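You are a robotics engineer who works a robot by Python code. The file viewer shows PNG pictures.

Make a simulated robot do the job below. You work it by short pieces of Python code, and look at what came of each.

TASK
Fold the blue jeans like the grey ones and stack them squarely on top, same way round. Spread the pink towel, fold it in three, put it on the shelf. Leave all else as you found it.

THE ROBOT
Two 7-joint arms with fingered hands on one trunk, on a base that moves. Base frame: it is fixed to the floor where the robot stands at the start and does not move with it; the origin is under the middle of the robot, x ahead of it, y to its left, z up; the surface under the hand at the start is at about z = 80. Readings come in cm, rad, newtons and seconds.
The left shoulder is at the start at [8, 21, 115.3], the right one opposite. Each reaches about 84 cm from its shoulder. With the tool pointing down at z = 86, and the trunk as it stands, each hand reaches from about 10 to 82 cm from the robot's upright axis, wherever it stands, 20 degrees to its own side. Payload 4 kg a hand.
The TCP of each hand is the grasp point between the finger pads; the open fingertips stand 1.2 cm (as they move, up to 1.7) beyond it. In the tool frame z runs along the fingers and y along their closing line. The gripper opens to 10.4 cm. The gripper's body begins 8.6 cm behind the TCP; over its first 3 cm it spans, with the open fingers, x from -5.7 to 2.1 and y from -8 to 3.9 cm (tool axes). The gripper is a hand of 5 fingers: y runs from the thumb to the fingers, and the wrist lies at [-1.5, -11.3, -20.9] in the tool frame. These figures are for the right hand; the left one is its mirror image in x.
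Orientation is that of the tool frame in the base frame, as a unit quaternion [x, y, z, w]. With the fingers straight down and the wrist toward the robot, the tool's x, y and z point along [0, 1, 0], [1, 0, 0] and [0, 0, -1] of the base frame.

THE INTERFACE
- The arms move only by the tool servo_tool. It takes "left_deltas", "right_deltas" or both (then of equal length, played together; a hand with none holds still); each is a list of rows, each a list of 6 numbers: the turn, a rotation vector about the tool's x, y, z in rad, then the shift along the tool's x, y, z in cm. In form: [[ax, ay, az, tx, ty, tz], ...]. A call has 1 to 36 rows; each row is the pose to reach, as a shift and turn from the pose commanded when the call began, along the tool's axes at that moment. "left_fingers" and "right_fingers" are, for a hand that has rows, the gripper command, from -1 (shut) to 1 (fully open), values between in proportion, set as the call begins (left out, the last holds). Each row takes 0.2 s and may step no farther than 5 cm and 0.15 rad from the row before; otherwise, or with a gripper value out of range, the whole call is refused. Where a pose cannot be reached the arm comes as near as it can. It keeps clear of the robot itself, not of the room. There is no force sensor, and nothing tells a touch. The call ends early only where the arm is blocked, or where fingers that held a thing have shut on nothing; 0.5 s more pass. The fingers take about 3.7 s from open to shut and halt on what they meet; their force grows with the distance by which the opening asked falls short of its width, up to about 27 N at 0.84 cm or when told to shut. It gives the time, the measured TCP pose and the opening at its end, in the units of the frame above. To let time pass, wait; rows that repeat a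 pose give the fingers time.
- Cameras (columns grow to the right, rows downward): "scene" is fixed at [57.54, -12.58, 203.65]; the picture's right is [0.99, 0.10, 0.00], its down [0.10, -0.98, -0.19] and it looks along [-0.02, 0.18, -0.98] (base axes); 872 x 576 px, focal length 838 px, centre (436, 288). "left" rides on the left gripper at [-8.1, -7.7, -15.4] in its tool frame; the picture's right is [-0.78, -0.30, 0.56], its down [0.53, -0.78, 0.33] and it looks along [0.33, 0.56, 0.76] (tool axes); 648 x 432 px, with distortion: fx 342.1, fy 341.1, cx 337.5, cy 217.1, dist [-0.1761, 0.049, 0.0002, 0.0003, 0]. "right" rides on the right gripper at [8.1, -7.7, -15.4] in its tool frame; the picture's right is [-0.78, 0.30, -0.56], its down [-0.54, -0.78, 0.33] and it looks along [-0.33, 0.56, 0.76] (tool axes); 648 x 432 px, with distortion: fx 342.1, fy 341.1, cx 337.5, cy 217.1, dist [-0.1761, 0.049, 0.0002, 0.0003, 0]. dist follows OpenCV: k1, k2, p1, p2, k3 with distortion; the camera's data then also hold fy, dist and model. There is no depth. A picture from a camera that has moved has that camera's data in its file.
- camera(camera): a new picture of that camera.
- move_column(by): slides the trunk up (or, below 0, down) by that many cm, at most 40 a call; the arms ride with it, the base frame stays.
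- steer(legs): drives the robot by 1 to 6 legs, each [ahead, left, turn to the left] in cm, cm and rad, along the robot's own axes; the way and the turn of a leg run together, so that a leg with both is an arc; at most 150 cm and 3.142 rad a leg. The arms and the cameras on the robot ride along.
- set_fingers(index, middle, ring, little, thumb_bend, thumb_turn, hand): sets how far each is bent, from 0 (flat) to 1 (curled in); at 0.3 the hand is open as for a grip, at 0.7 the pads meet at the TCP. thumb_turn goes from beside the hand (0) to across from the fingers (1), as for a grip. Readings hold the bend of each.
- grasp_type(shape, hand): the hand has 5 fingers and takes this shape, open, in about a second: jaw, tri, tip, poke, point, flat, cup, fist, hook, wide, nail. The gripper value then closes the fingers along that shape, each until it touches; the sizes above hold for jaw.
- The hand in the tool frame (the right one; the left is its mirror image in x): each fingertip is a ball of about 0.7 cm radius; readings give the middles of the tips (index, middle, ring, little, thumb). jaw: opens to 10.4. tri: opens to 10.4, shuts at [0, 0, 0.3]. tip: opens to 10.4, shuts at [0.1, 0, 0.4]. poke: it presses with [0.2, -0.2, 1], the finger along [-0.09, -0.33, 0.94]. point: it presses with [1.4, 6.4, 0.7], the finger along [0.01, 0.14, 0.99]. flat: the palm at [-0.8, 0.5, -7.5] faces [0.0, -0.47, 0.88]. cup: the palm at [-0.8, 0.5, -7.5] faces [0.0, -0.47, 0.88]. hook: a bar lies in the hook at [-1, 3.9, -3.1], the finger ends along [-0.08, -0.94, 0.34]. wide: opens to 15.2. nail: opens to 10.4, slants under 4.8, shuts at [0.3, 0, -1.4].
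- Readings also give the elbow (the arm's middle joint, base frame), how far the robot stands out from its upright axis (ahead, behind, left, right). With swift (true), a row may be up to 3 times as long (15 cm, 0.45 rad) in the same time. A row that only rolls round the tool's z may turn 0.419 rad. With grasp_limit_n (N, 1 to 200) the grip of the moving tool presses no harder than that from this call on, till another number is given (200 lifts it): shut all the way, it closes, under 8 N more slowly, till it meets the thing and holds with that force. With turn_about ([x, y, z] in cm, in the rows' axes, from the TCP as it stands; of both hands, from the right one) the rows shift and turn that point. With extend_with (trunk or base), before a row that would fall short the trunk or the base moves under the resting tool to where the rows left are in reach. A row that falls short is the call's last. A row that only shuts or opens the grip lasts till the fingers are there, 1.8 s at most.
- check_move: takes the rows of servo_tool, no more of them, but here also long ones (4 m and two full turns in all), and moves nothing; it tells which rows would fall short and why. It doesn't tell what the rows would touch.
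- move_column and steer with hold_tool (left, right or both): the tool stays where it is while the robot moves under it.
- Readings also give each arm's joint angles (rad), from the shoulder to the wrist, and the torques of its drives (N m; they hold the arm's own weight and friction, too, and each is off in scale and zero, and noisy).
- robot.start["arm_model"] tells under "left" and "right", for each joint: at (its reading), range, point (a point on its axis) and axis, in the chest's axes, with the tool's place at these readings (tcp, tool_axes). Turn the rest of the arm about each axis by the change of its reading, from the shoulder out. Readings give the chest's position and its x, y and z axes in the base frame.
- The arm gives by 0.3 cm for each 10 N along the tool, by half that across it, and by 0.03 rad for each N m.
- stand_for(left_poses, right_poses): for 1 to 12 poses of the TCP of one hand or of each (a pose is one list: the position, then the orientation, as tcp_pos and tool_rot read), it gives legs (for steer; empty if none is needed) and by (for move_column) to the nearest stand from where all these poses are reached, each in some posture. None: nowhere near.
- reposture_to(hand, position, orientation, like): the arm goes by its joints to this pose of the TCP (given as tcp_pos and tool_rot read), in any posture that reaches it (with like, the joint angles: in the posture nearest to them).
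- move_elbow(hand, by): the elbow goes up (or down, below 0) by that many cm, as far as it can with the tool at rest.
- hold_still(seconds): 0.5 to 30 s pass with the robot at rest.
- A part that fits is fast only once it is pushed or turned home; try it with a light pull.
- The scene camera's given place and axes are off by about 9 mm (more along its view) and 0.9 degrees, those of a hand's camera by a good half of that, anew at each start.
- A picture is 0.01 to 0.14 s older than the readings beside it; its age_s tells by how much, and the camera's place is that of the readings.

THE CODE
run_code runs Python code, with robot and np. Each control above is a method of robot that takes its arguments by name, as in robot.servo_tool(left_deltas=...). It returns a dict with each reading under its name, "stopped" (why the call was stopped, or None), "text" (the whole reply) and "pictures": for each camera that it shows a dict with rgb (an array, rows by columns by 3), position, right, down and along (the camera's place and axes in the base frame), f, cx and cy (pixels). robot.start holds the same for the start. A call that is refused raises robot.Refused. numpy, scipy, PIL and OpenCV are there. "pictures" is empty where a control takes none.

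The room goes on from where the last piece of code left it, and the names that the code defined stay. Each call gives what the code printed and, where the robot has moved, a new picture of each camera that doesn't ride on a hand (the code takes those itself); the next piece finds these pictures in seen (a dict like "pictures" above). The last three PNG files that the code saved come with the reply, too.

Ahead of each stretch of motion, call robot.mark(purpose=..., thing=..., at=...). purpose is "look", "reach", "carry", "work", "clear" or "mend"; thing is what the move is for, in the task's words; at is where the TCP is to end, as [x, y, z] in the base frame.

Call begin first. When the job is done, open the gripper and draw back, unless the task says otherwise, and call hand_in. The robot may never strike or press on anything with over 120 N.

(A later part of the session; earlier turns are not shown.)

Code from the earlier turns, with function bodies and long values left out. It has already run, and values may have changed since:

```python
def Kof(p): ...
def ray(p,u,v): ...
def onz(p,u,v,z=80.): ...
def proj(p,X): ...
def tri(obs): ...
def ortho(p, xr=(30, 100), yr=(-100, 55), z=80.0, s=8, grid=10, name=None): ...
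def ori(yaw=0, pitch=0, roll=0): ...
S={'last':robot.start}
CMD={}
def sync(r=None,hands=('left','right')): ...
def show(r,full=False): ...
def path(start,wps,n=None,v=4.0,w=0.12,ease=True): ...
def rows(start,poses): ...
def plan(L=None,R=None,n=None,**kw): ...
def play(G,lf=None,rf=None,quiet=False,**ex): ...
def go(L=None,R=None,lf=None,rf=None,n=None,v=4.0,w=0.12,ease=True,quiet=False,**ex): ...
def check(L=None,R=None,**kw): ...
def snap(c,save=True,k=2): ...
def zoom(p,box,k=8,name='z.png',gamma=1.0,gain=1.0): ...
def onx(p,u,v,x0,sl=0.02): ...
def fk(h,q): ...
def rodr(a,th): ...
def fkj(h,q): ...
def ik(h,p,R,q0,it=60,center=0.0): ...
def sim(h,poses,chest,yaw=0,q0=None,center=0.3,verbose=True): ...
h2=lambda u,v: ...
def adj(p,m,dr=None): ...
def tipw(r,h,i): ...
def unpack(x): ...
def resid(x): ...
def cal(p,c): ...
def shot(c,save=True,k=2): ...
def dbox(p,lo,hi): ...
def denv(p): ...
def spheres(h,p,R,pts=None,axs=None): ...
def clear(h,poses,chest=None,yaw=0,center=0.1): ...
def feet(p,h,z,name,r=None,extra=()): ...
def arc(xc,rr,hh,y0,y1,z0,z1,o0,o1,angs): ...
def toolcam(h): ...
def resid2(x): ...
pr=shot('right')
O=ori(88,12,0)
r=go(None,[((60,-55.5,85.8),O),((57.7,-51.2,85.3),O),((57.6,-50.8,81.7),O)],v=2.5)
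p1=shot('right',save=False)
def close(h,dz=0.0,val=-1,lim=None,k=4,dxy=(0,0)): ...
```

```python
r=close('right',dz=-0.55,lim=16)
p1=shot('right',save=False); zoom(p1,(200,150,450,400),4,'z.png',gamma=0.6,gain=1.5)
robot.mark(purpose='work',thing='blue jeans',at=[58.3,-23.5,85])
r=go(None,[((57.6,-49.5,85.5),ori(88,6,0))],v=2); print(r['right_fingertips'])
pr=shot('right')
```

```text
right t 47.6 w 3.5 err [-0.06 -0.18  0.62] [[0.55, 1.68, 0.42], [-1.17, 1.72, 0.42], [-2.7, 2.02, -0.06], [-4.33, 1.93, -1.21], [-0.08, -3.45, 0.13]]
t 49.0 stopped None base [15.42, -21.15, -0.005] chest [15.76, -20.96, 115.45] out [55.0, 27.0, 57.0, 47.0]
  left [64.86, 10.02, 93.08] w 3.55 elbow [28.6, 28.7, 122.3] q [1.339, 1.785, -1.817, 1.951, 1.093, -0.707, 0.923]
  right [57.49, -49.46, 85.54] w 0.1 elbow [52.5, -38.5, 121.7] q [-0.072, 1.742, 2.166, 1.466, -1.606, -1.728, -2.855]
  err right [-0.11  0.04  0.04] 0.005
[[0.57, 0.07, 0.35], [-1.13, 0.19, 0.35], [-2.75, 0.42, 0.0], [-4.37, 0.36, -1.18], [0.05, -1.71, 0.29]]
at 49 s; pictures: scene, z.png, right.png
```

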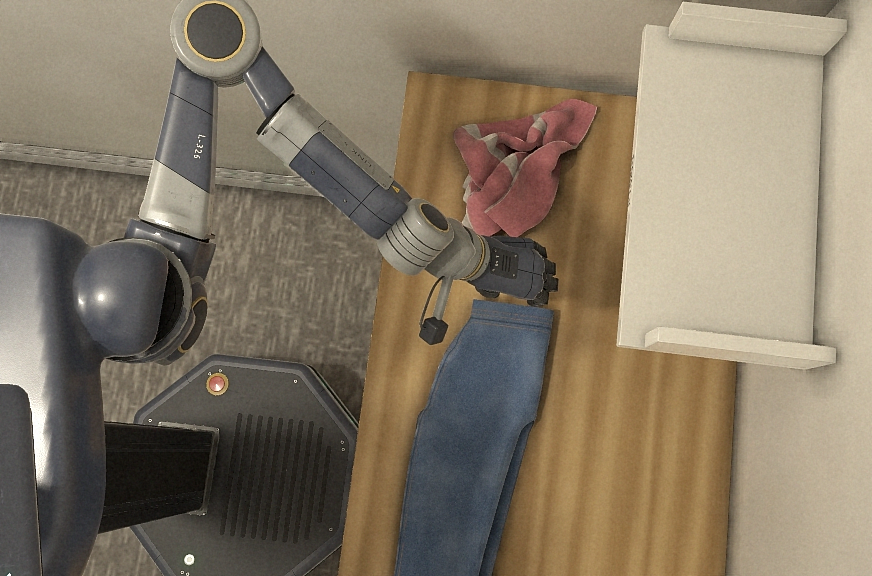

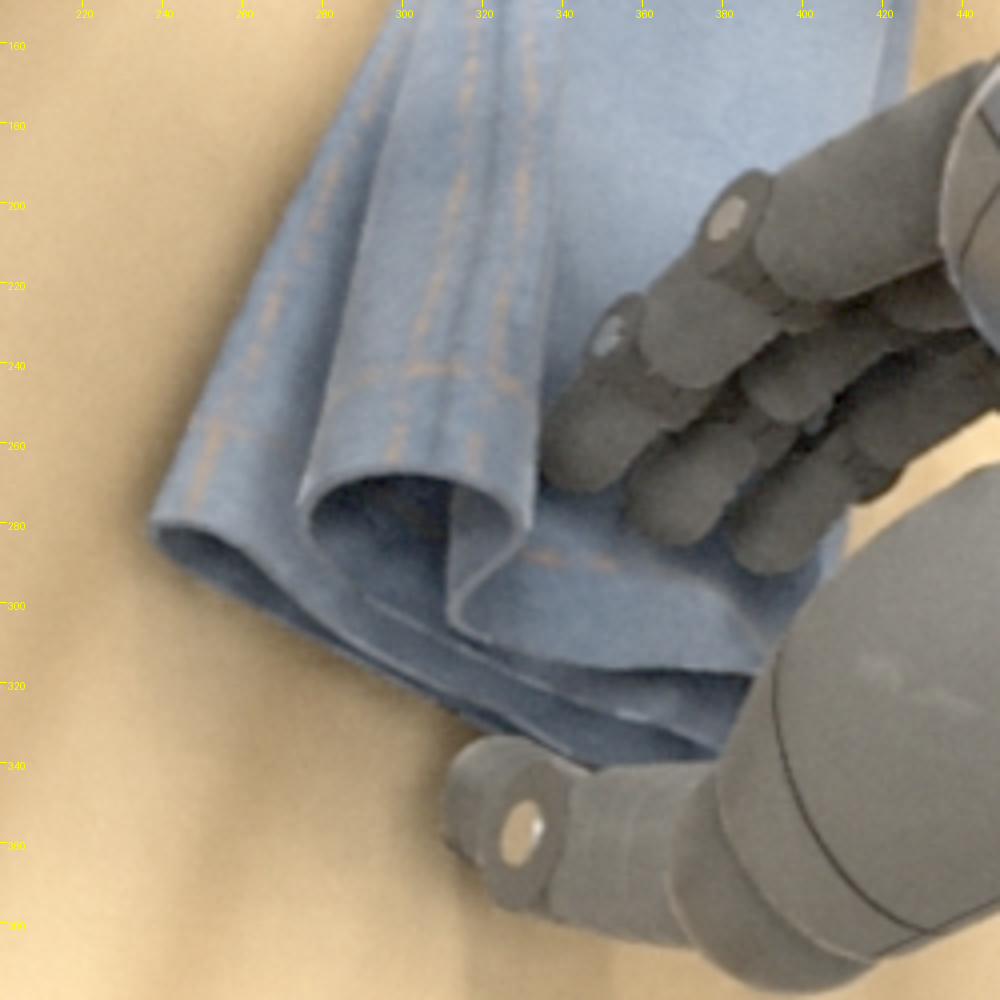

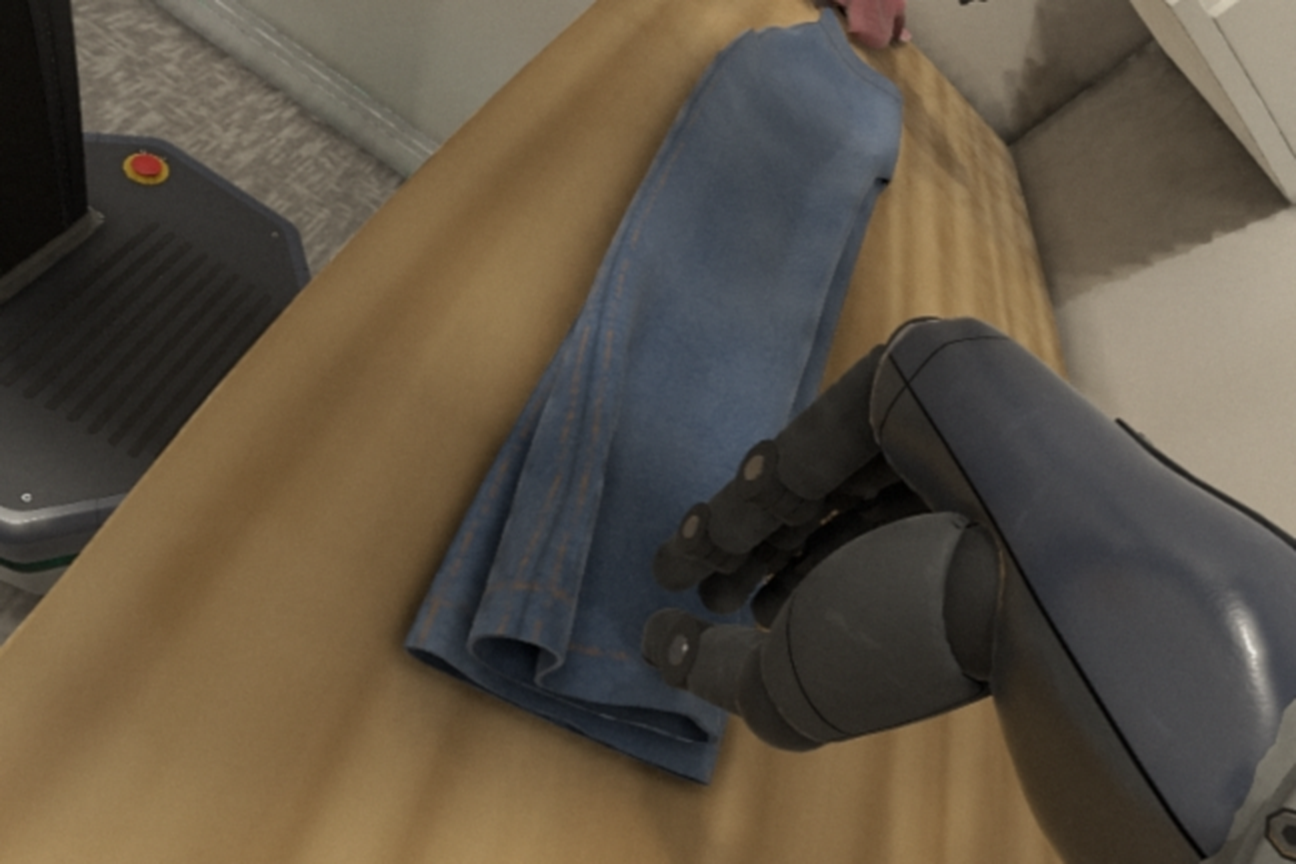

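```python
def hold(h,val=None,**ex):
    H=[h] if isinstance(h,str) else list(h)
    return play({x:[CMD[x]] for x in H},lf=val if 'left' in H else None,rf=val if 'right' in H else None,quiet=True,**ex)
def close(h,dz=0.0,val=-1,lim=200,k=6,dxy=(0,0)):
    H=[h] if isinstance(h,str) else list(h); d=np.array([dxy[0],dxy[1],dz])
    if np.any(d):
        play({x:[(CMD[x][0]+d*(i+1)/k,CMD[x][1]) for i in range(k)] for x in H},lf=val if 'left' in H else None,rf=val if 'right' in H else None,quiet=True,grasp_limit_n=lim)
    r=hold(H,val,grasp_limit_n=lim)
    for x in H: print(x,'t',r['time_s'],'w',r[x+'_gripper_width'],'err',(np.array(r[x+'_tcp_pos'])-CMD[x][0]).round(2),r[x+'_fingertips'])
    return r
robot.mark(purpose='mend',thing='blue jeans',at=[57.8,-50.5,81.3])
O=ori(88,8,0)
r=go(None,[((57.8,-51,85),O)],rf=0.15,n=3,quiet=True,grasp_limit_n=200); r=hold('right',0.15); print(r['right_gripper_width'])
r=go(None,[((57.8,-50.9,81.62),O)],v=2); print([tipw(r,'right',i).round(2) for i in (0,1,4)])
r=close('right',dz=-0.35,dxy=(0,0.6))
pr=shot('right'); zoom(pr,(200,150,450,400),4,'z.png',gamma=0.6,gain=1.5)
```

```text
5.87
t 51.2 stopped None base [15.42, -21.16, -0.005] chest [15.74, -20.98, 115.42] out [55.0, 27.0, 57.0, 49.0]
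  left [64.85, 10.03, 93.15] w 3.55 elbow [28.6, 28.7, 122.4] q [1.339, 1.787, -1.815, 1.953, 1.096, -0.709, 0.922]
  right [57.63, -50.96, 81.75] w 5.87 elbow [53.2, -41.1, 118.4] q [0.014, 1.63, 2.208, 1.349, -1.571, -1.719, -2.868]
  err right [-0.17 -0.06  0.13] 0.007
[array([ 57.16, -47.16,  81.84]), array([ 58.83, -47.26,  81.79]), array([ 57.47, -54.71,  80.89])]
right t 53.7 w 0.0 err [-0.07  0.12  0.35] [[0.41, 0.52, 0.51], [-1.2, 0.48, 0.51], [-2.72, 0.01, 0.1], [-4.22, 0.22, -1.17], [-0.14, -1.18, 0.28]]
at 54 s; pictures: scene, right.png, z.png
```

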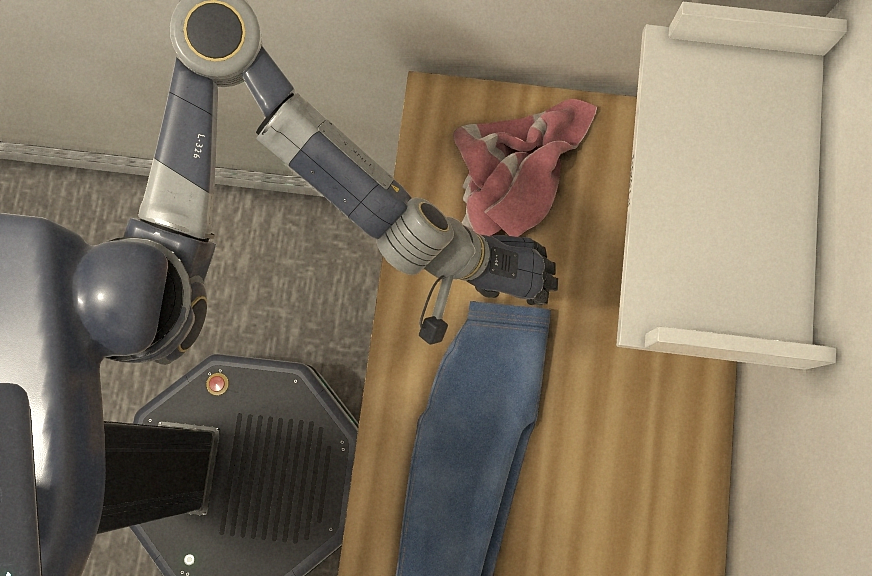

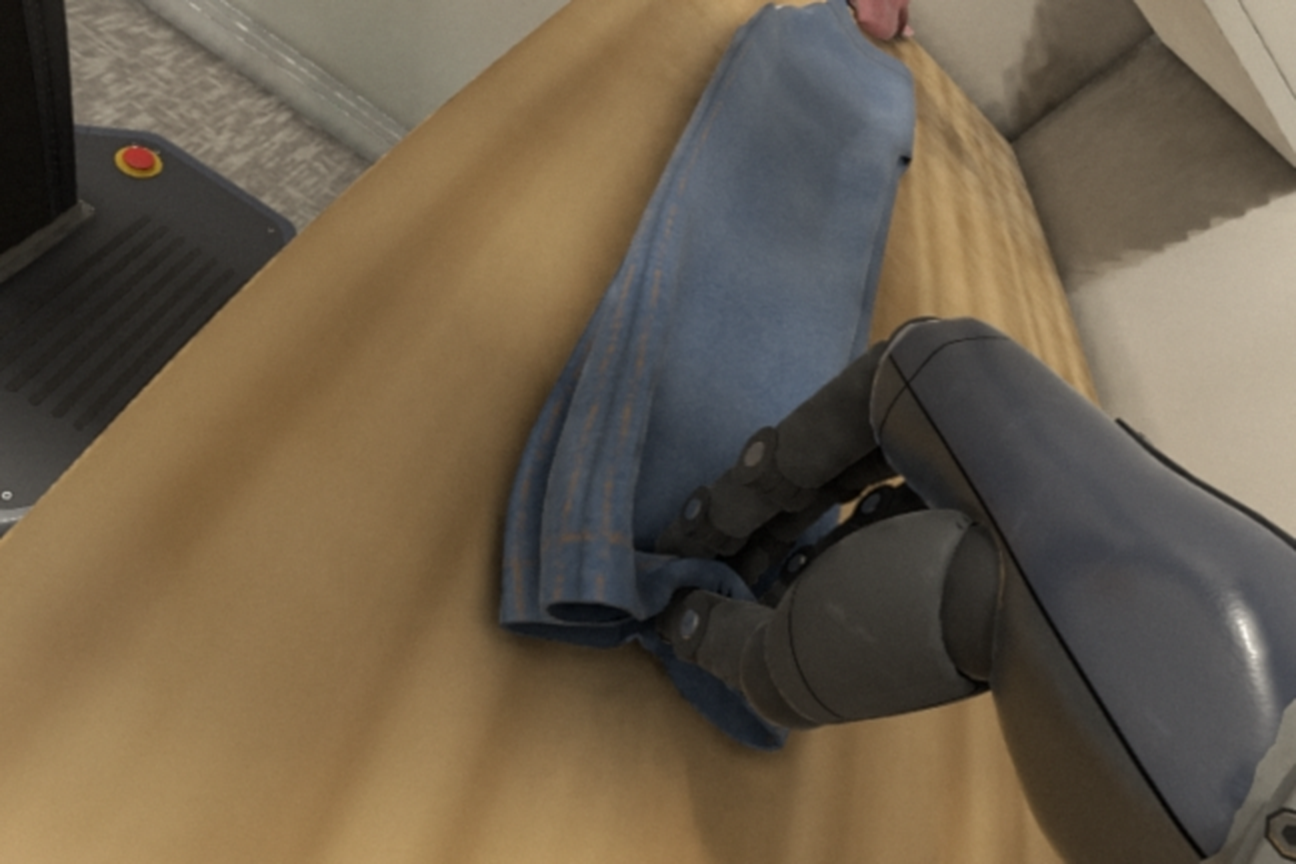

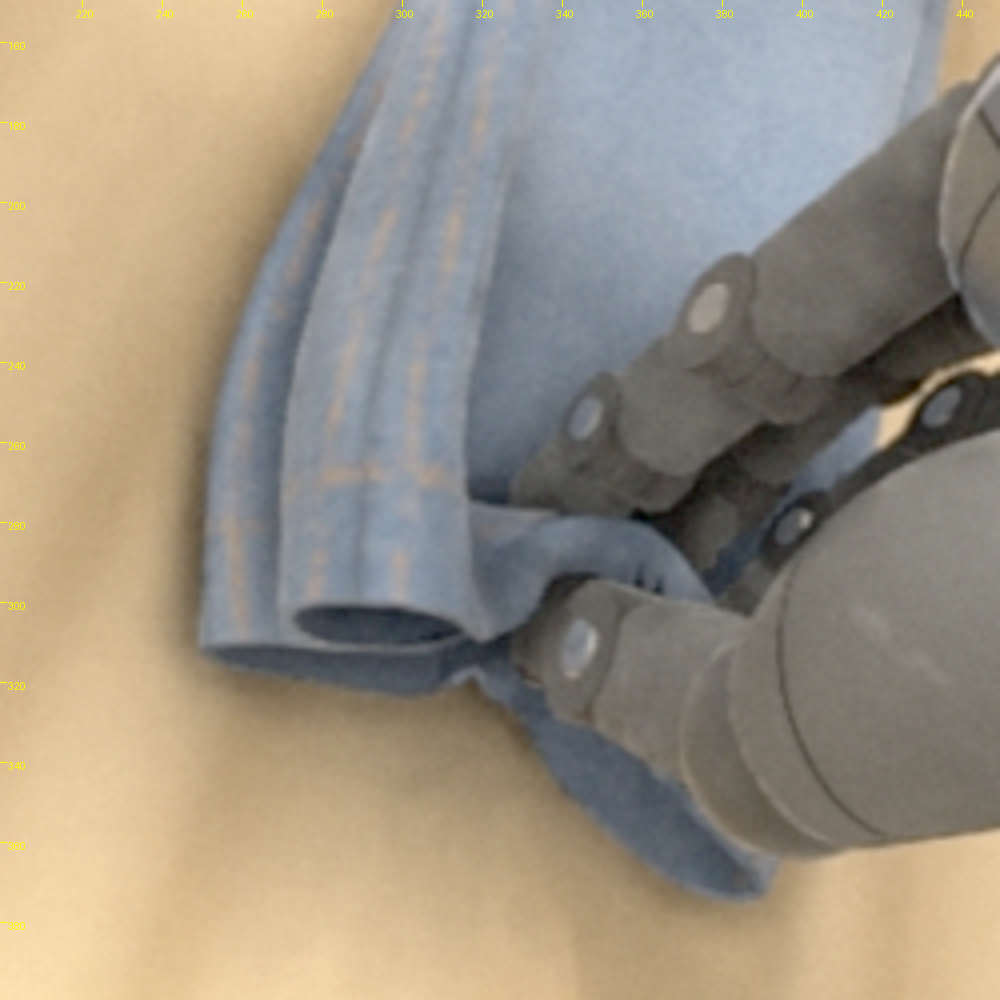

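```python
robot.mark(purpose='work',thing='blue jeans',at=[58.3,-24,85])
r=go(None,[((57.8,-48.5,86.5),ori(88,0,0))],v=2); print(r['right_fingertips'])
pr=shot('right'); sc=shot('scene',save=False); ortho(sc,(40,85),(-35,20),z=81.7,s=18,grid=5,name='o1.png')
```

```text
t 55.3 stopped None base [15.42, -21.16, -0.005] chest [15.77, -20.99, 115.4] out [55.0, 27.0, 57.0, 44.0]
  left [64.88, 10.01, 93.09] w 3.55 elbow [28.6, 28.7, 122.3] q [1.339, 1.787, -1.817, 1.953, 1.096, -0.707, 0.922]
  right [57.73, -48.48, 86.59] w 0.0 elbow [51.5, -35.0, 123.0] q [-0.192, 1.791, 2.112, 1.541, -1.613, -1.66, -2.806]
  err right [-0.07  0.02  0.09] 0.002
[[0.53, 0.51, 0.52], [-1.32, 0.2, 0.4], [-2.73, -0.08, 0.04], [-4.22, 0.22, -1.17], [-0.01, -0.85, 0.31]]
at 55 s; pictures: scene, right.png, o1.png
```

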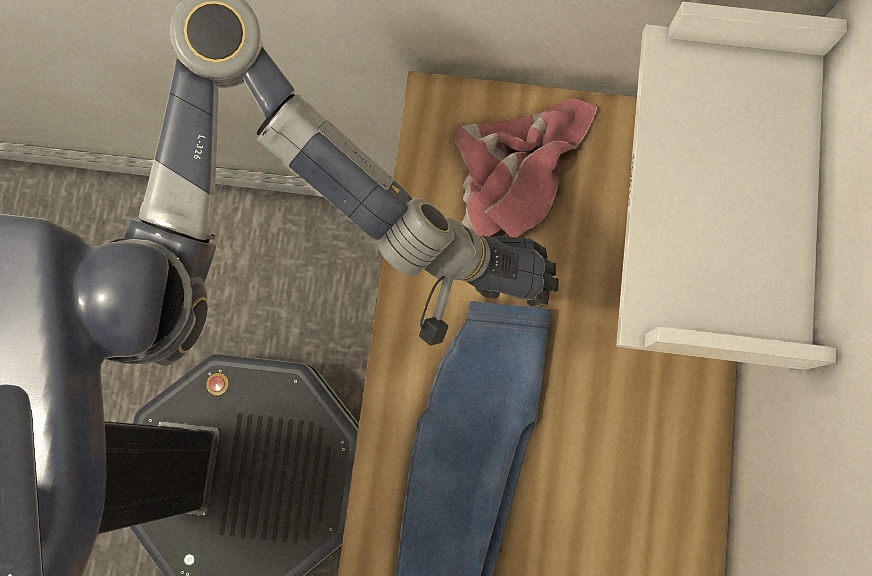

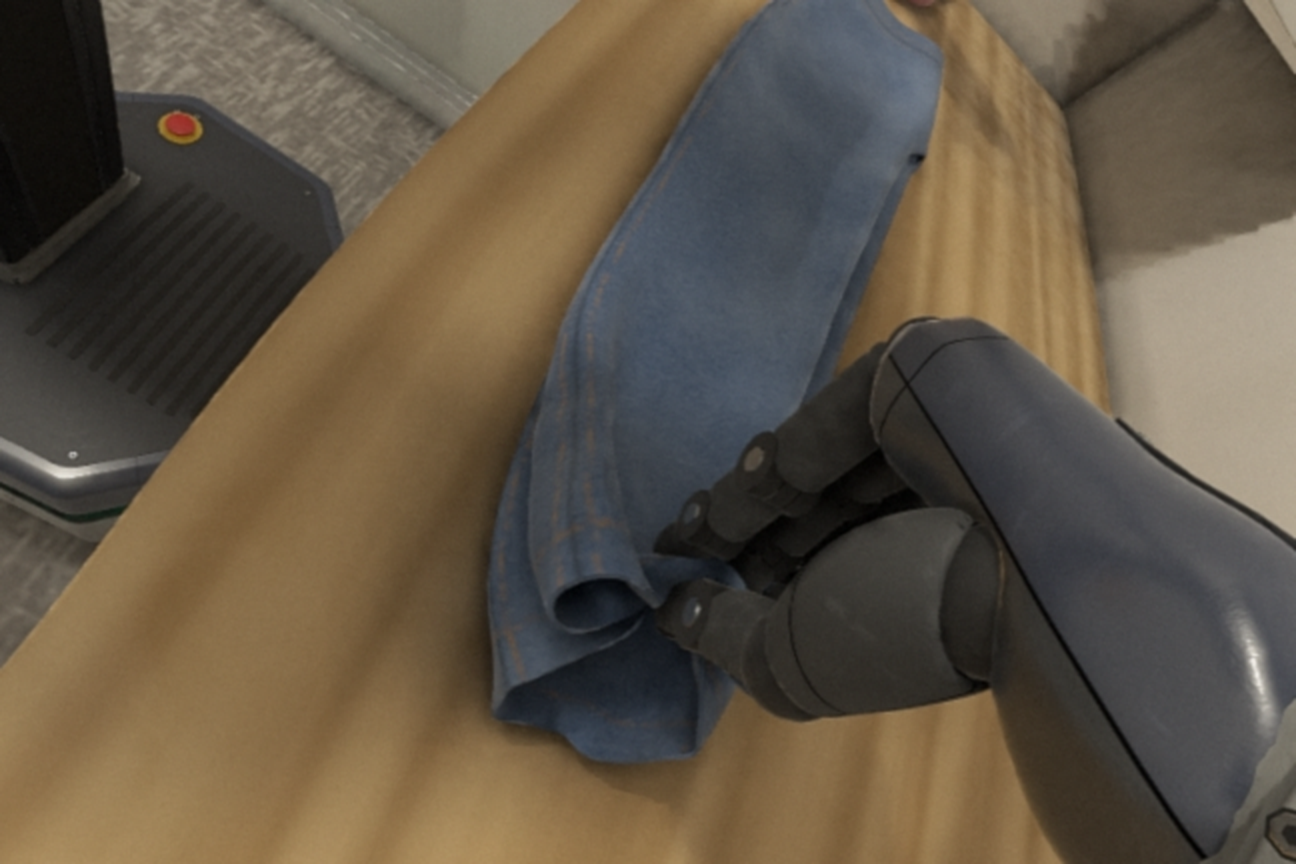

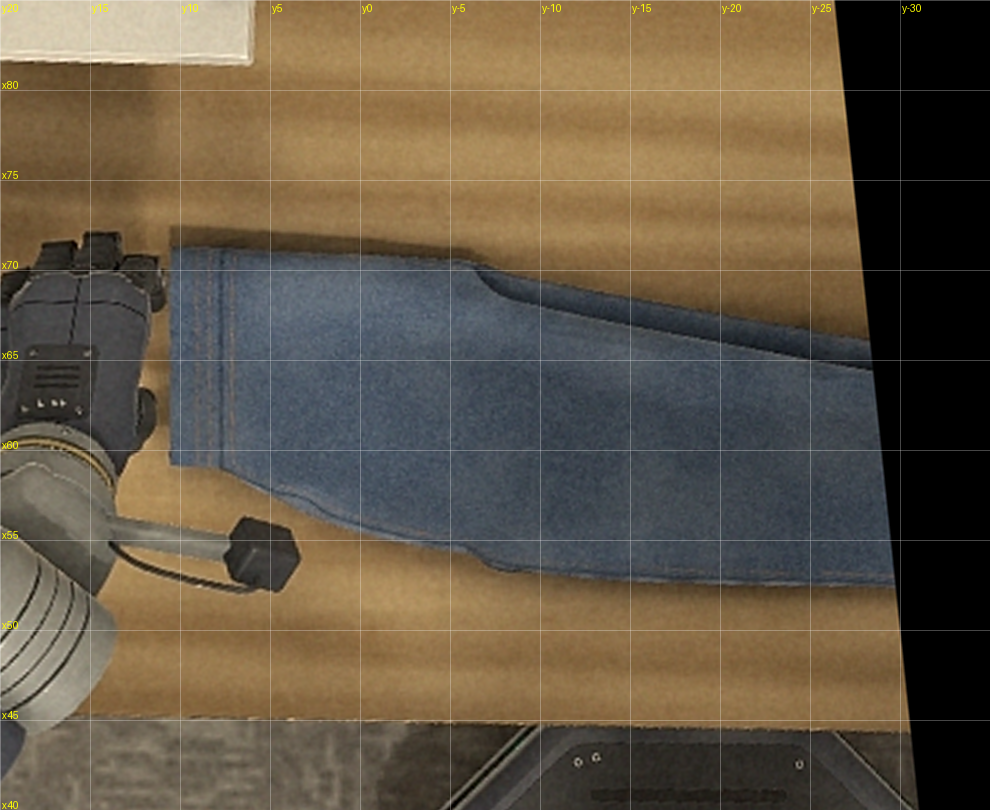

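```python
Rw=[((57.9,-43,90.8),ori(88,-13,0)),((58,-37,92),ori(88,-26,0)),((58.2,-30.5,90),ori(88,-40,0)),((58.3,-26,86.2),ori(88,-52,0))]
c=check(None,Rw,v=2.5); G=plan(None,Rw,v=2.5); clear('right',G['right'])
if 'every row' in c['text']:
    r=play(G); print(r['right_fingertips']); pr=shot('right'); pl=shot('left')
```

```text
11 rows: every row is in reach
right fingertips at the last pose, as now bent (base frame): [[57.5, -26.1, 85.5], [59.4, -26.3, 85.8], [60.8, -26.2, 86.3], [62.4, -25.1, 86.8], [58.1, -26.8, 86.8]]
right ik err 0.0 marg 0.24 {'table': (3.4, 'fing', 10)}
t 58.3 stopped None base [15.42, -21.16, -0.005] chest [15.7, -20.82, 115.32] out [55.0, 27.0, 57.0, 29.0]
  left [64.86, 10.07, 93.08] w 3.55 elbow [28.7, 28.7, 122.3] q [1.335, 1.791, -1.815, 1.953, 1.098, -0.71, 0.925]
  right [58.2, -25.91, 86.2] w 0.0 elbow [30.0, -13.2, 110.6] q [-1.285, 1.41, 1.625, 1.319, -1.686, -1.471, -1.564]
  err right [-0.1   0.09  0.  ] 0.005
[[0.53, 0.51, 0.52], [-1.32, 0.2, 0.4], [-2.73, -0.08, 0.04], [-4.22, 0.22, -1.17], [-0.01, -0.85, 0.31]]
at 58 s; pictures: scene, right.png, left.png
```

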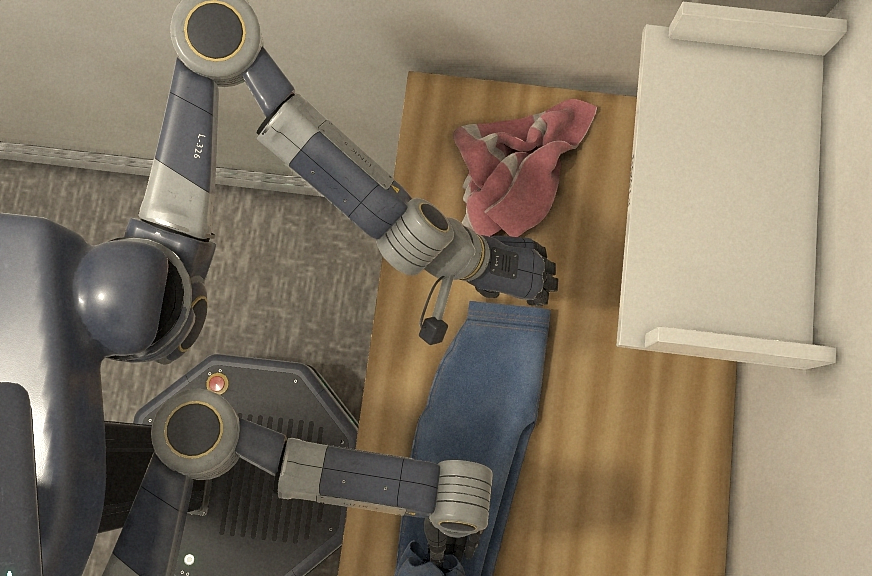

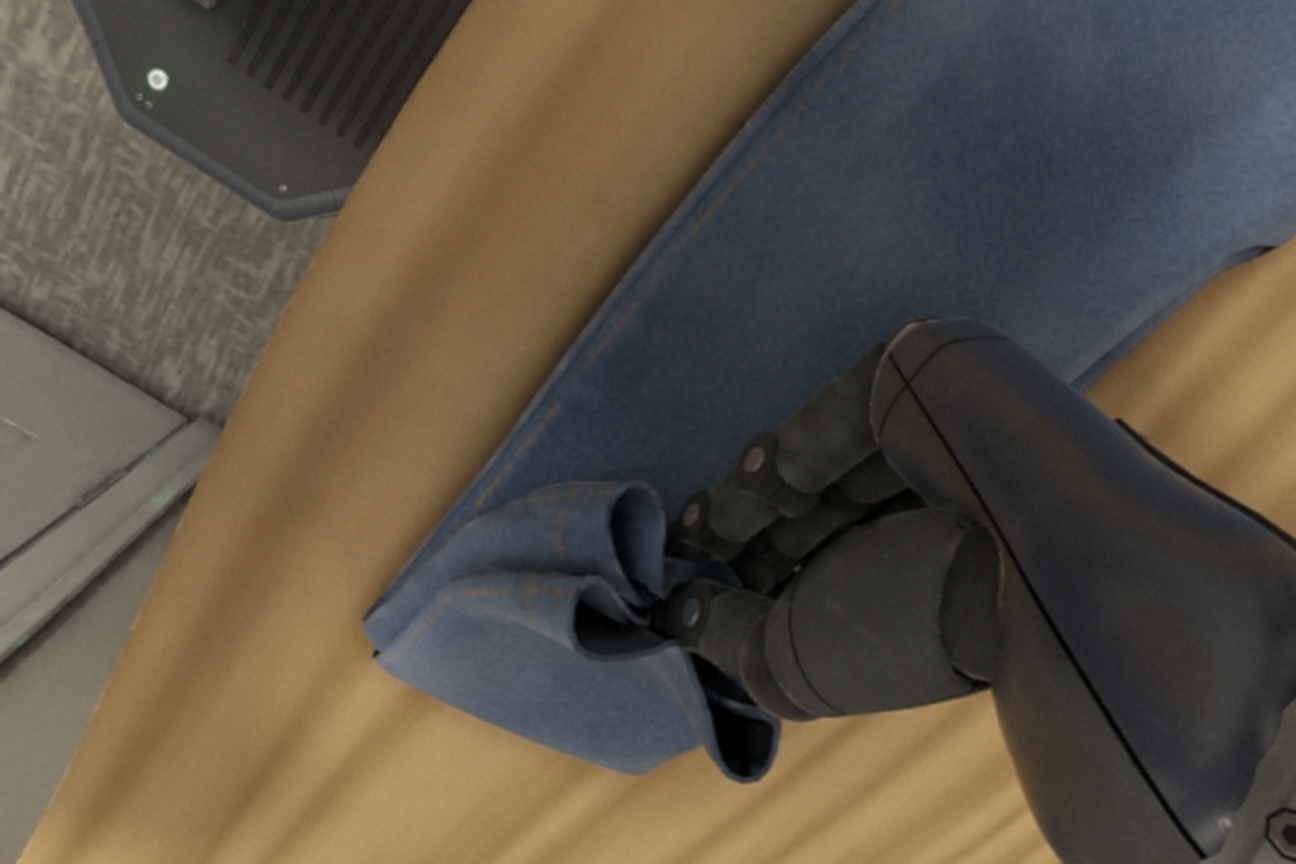

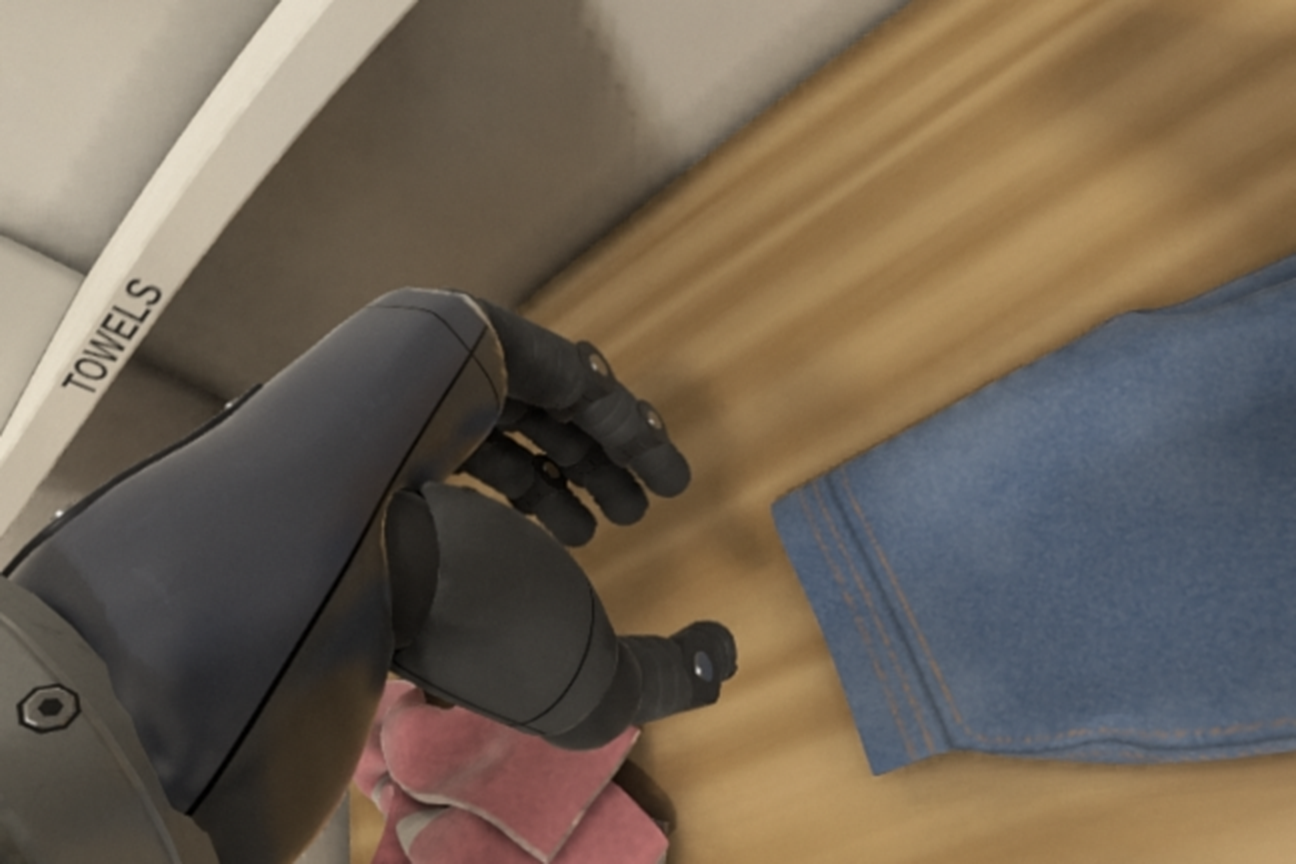

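```python
ortho(pr,(42,80),(-52,0),z=82,s=20,grid=5,name='o2.png')
for uv in ((365,628),(377,660),(500,728),(640,772)): print([onz(pr,*h2(*uv),z).round(1) for z in (81,82,83)])
print(pr['position'])
```

```text
[array([ 52.1, -37.4,  81. ]), array([ 52. , -36.4,  82. ]), array([ 51.8, -35.5,  83. ])]
[array([ 53.1, -38.6,  81. ]), array([ 53. , -37.6,  82. ]), array([ 52.8, -36.6,  83. ])]
[array([ 58.9, -39.2,  81. ]), array([ 58.4, -38.2,  82. ]), array([ 58. , -37.1,  83. ])]
[array([ 65.4, -38.4,  81. ]), array([ 64.7, -37.4,  82. ]), array([ 63.9, -36.5,  83. ])]
[ 49.74528217 -18.50840521 101.17629553]
at 58 s; pictures: o2.png
```

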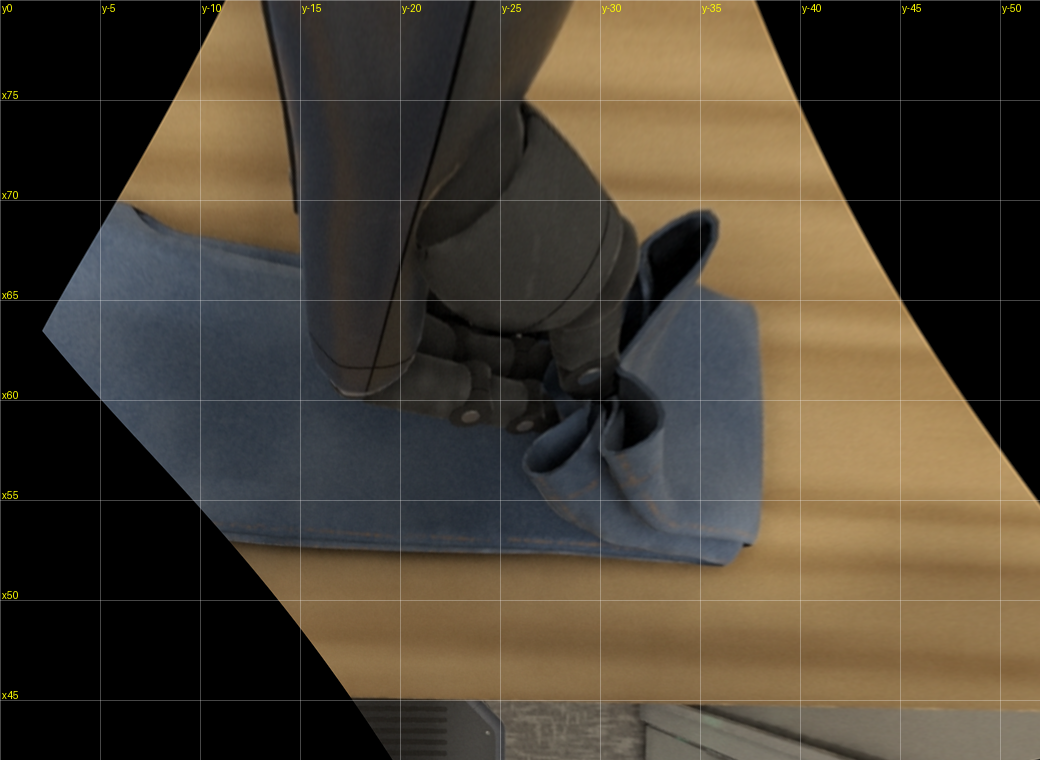

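```python
O=ori(88,-54,0)
go(None,[((58.3,-24.6,85),O)],n=2,quiet=True)
robot.mark(purpose='clear',thing='blue jeans',at=[58.3,-18,88])
r=hold('right',-0.5); print(r['right_gripper_width'])
r=go(None,[((58.3,-21.5,85.8),O),((58.3,-17.5,88),O)],v=2); pr=shot('right')
ortho(pr,(42,80),(-52,0),z=83,s=20,grid=5,name='o2.png')
```

```text
2.68
t 62.5 stopped None base [15.42, -21.16, -0.005] chest [15.7, -20.81, 115.23] out [55.0, 27.0, 57.0, 29.0]
  left [64.86, 10.06, 93.08] w 3.55 elbow [28.7, 28.7, 122.3] q [1.335, 1.792, -1.813, 1.953, 1.101, -0.712, 0.923]
  right [58.12, -17.56, 87.98] w 2.68 elbow [30.2, -13.1, 111.5] q [-1.276, 1.447, 1.578, 1.014, -1.754, -1.581, -1.272]
  err right [-0.18 -0.06 -0.02] 0.004
at 63 s; pictures: scene, right.png, o2.png
```

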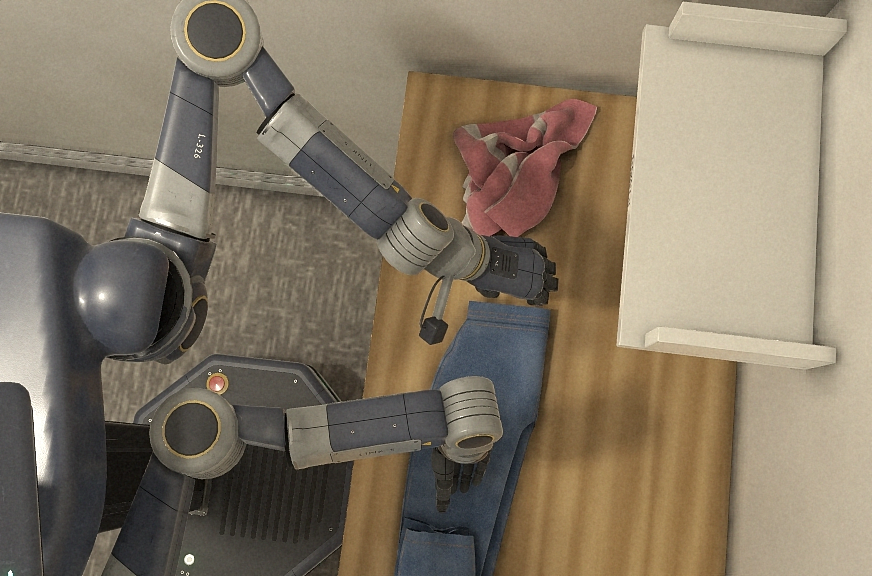

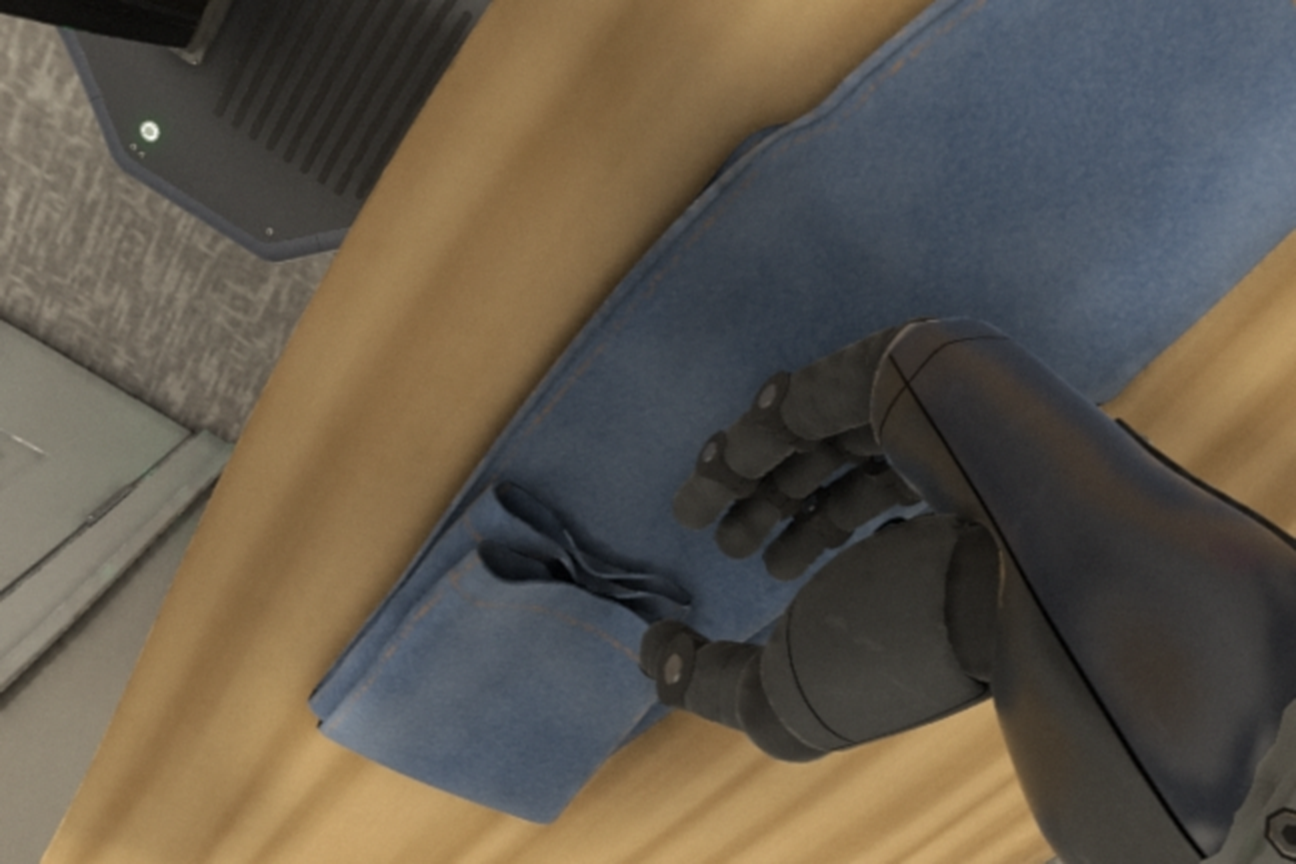

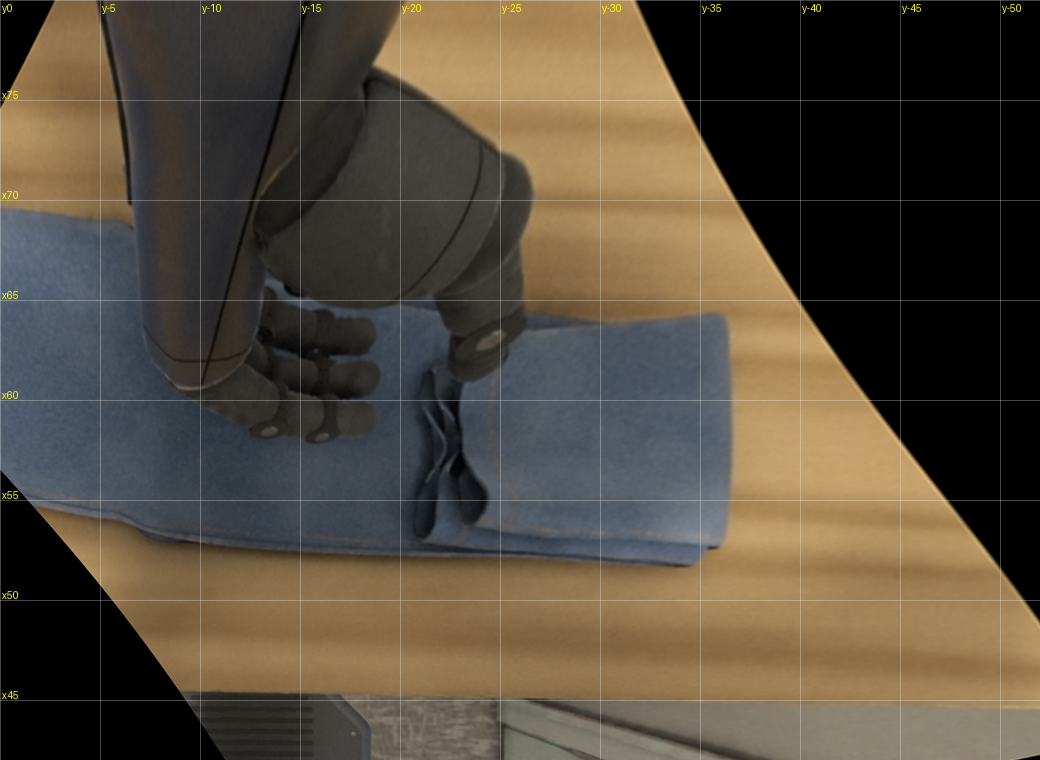

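```python
Rw=[((58,-22,94),ori(88,-40,0)),((58,-42,96),ori(88,-10,0)),((59,-56,93),ori(88,8,0))]
Lw=[((65,10,91),ori(-50,5,0)),((64.7,8.6,86),ori(-91,8,0))]
Lf=[((64.7,8.2,81.6),ori(-91,8,0)),((64.6,2,93),ori(-91,-5,0)),((64.2,-12,99),ori(-90,-20,0)),((63.8,-25,95),ori(-88,-35,0)),((63.6,-32,87.5),ori(-86,-46,0))]
c=check(Lw,Rw); G=plan(Lw,Rw); clear('left',G['left']); clear('right',G['right'])
c2=check(Lw+Lf,None,v=5)
if 'every row' in c['text']:
    robot.mark(purpose='reach',thing='blue jeans',at=[64.7,8.2,81.6])
    r=play(G,lf=0.15); pl=shot('left'); pr=shot('right'); feet(pl,'left',80.8,'left.png')
```

```text
14 rows: every row is in reach
left fingertips at the last pose, as now bent (base frame): [[63.9, 6.1, 86.0], [65.6, 6.0, 86.0], [67.3, 6.0, 86.4], [68.8, 6.0, 87.6], [64.6, 11.2, 85.4]]
right fingertips at the last pose, as now bent (base frame): [[58.3, -54.0, 92.9], [60.0, -54.0, 92.9], [61.6, -54.1, 93.2], [63.2, -54.2, 94.6], [58.8, -58.1, 92.5]]
left ik err 0.0 marg 0.40 {'shelf': (4.4, 'wrist', 13)}
right ik err 0.0 marg 0.08 {'table': (7.3, 'fing', 0)}
39 rows: left hand would fall short: row 25, 26, 27, 28, 29, 30, 31, 32, 33, 34, 35, 36 (row 25: the arm would meet the other arm; short by 0.6 cm and 0.017 rad; no clear posture reaches the last pose from here; it does with the base 0.0 cm ahead and -10.0 to the left and the trunk moved by -15.0; it does with the tool turned by [-0.349, -0.279, -0.262] rad about the base axes; with extend_with the robot looks for a place from which the rows are in reach)
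left fingertips at the last pose, as now bent (base frame): [[62.9, -33.5, 85.5], [64.6, -33.4, 85.5], [66.4, -33.6, 85.7], [67.9, -34.4, 86.5], [63.3, -29.9, 89.3]]
t 65.9 stopped None base [15.41, -21.16, -0.005] chest [15.78, -20.96, 115.33] out [55.0, 27.0, 54.0, 54.0]
  left [64.52, 8.61, 86.1] w 6.02 elbow [36.3, 26.2, 108.2] q [1.061, 1.332, -1.569, 1.094, 2.149, -1.47, -1.627]
  right [58.79, -56.05, 93.02] w 2.68 elbow [51.7, -44.1, 124.9] q [0.124, 1.861, 2.121, 1.265, -1.761, -1.901, -2.766]
  err left [-0.18  0.01  0.1 ] 0.005
  err right [-0.21 -0.05  0.02] 0.004
at 66 s; pictures: scene, right.png, left.png
```

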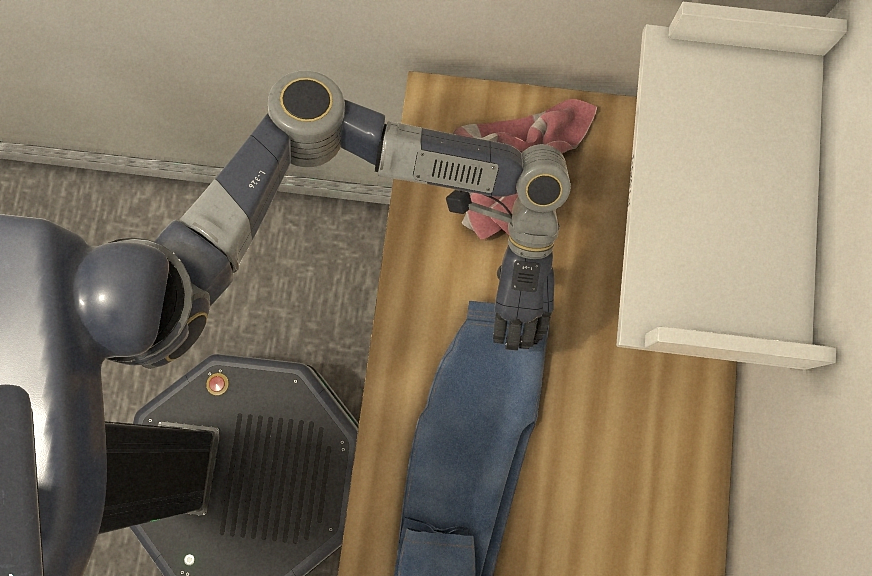

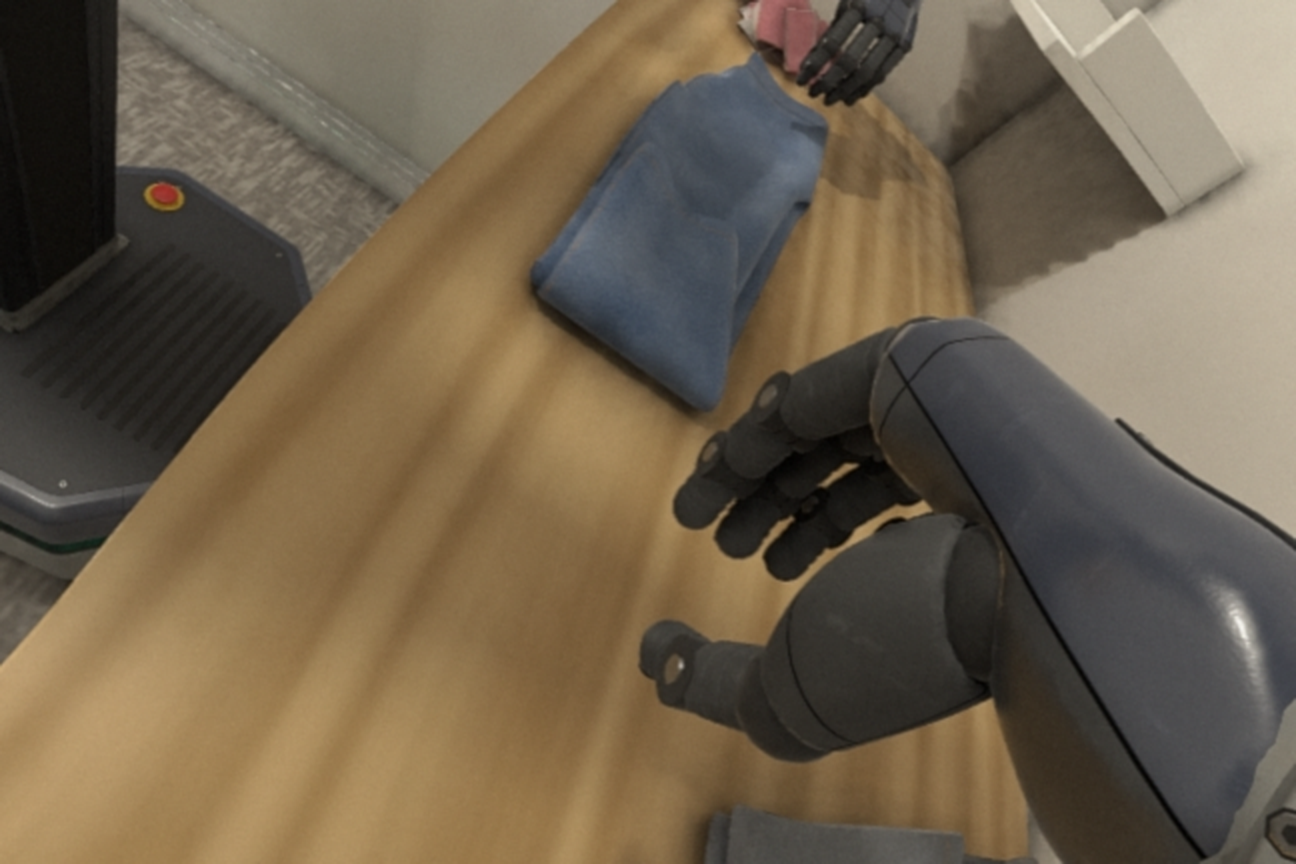

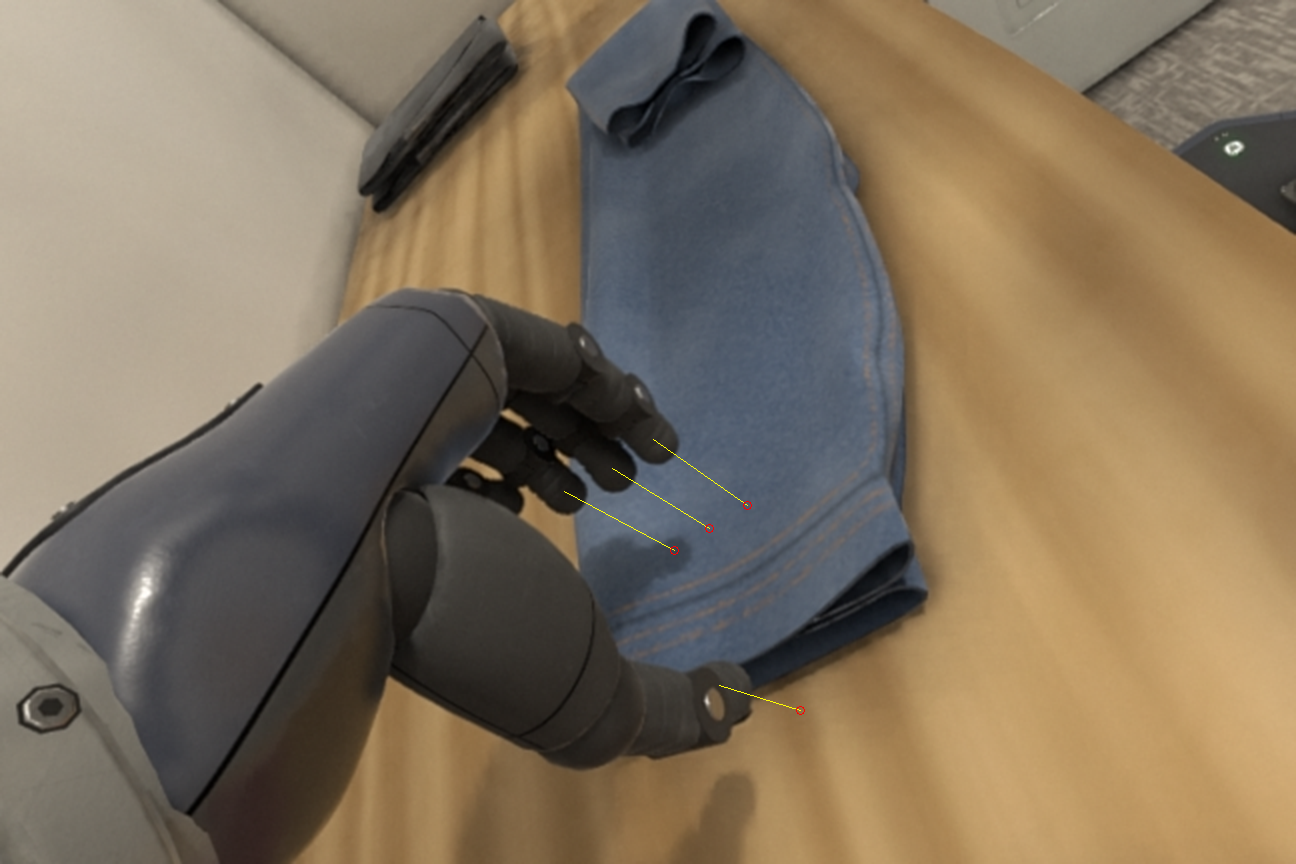

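```python
print([onz(pl,*h2(*uv),80.4).round(1) for uv in ((927,603),(760,688))])
c2=check(Lf,None,v=3)
O=ori(-91,8,0)
r=go([((64.7,8.1,81.62),O)],None,v=2); print([tipw(r,'left',i).round(2) for i in (0,1,4)])
r=close('left',dz=-0.35,dxy=(0,-0.8))
pl=shot('left')
```

```text
[array([59.9, 11.1, 80.4]), array([65.9, 11. , 80.4])]
22 rows: every row is in reach
left fingertips at the last pose, as now bent (base frame): [[63.0, -34.3, 84.7], [64.7, -34.2, 84.7], [66.4, -34.4, 84.9], [67.9, -35.3, 85.6], [63.2, -29.2, 90.1]]
t 66.9 stopped None base [15.42, -21.16, -0.005] chest [15.76, -21.02, 115.33] out [55.0, 27.0, 53.0, 54.0]
  left [64.52, 8.12, 81.76] w 6.02 elbow [36.6, 25.4, 106.2] q [1.038, 1.257, -1.609, 1.045, 2.112, -1.419, -1.688]
  right [58.79, -56.08, 93.04] w 2.68 elbow [51.7, -44.1, 124.9] q [0.124, 1.861, 2.119, 1.267, -1.761, -1.901, -2.766]
  err left [-0.18  0.02  0.14] 0.001
[array([63.89,  4.45, 81.9 ]), array([65.59,  4.4 , 81.86]), array([64.63, 11.84, 80.87])]
left t 69.5 w 0.84 err [-0.11 -0.16  0.39] [[-0.58, 0.52, 0.56], [1.09, 0.9, 0.32], [2.8, 0.17, 0.12], [4.33, 0.41, -1.17], [0.0, -2.52, 0.38]]
at 70 s; pictures: scene, left.png
```

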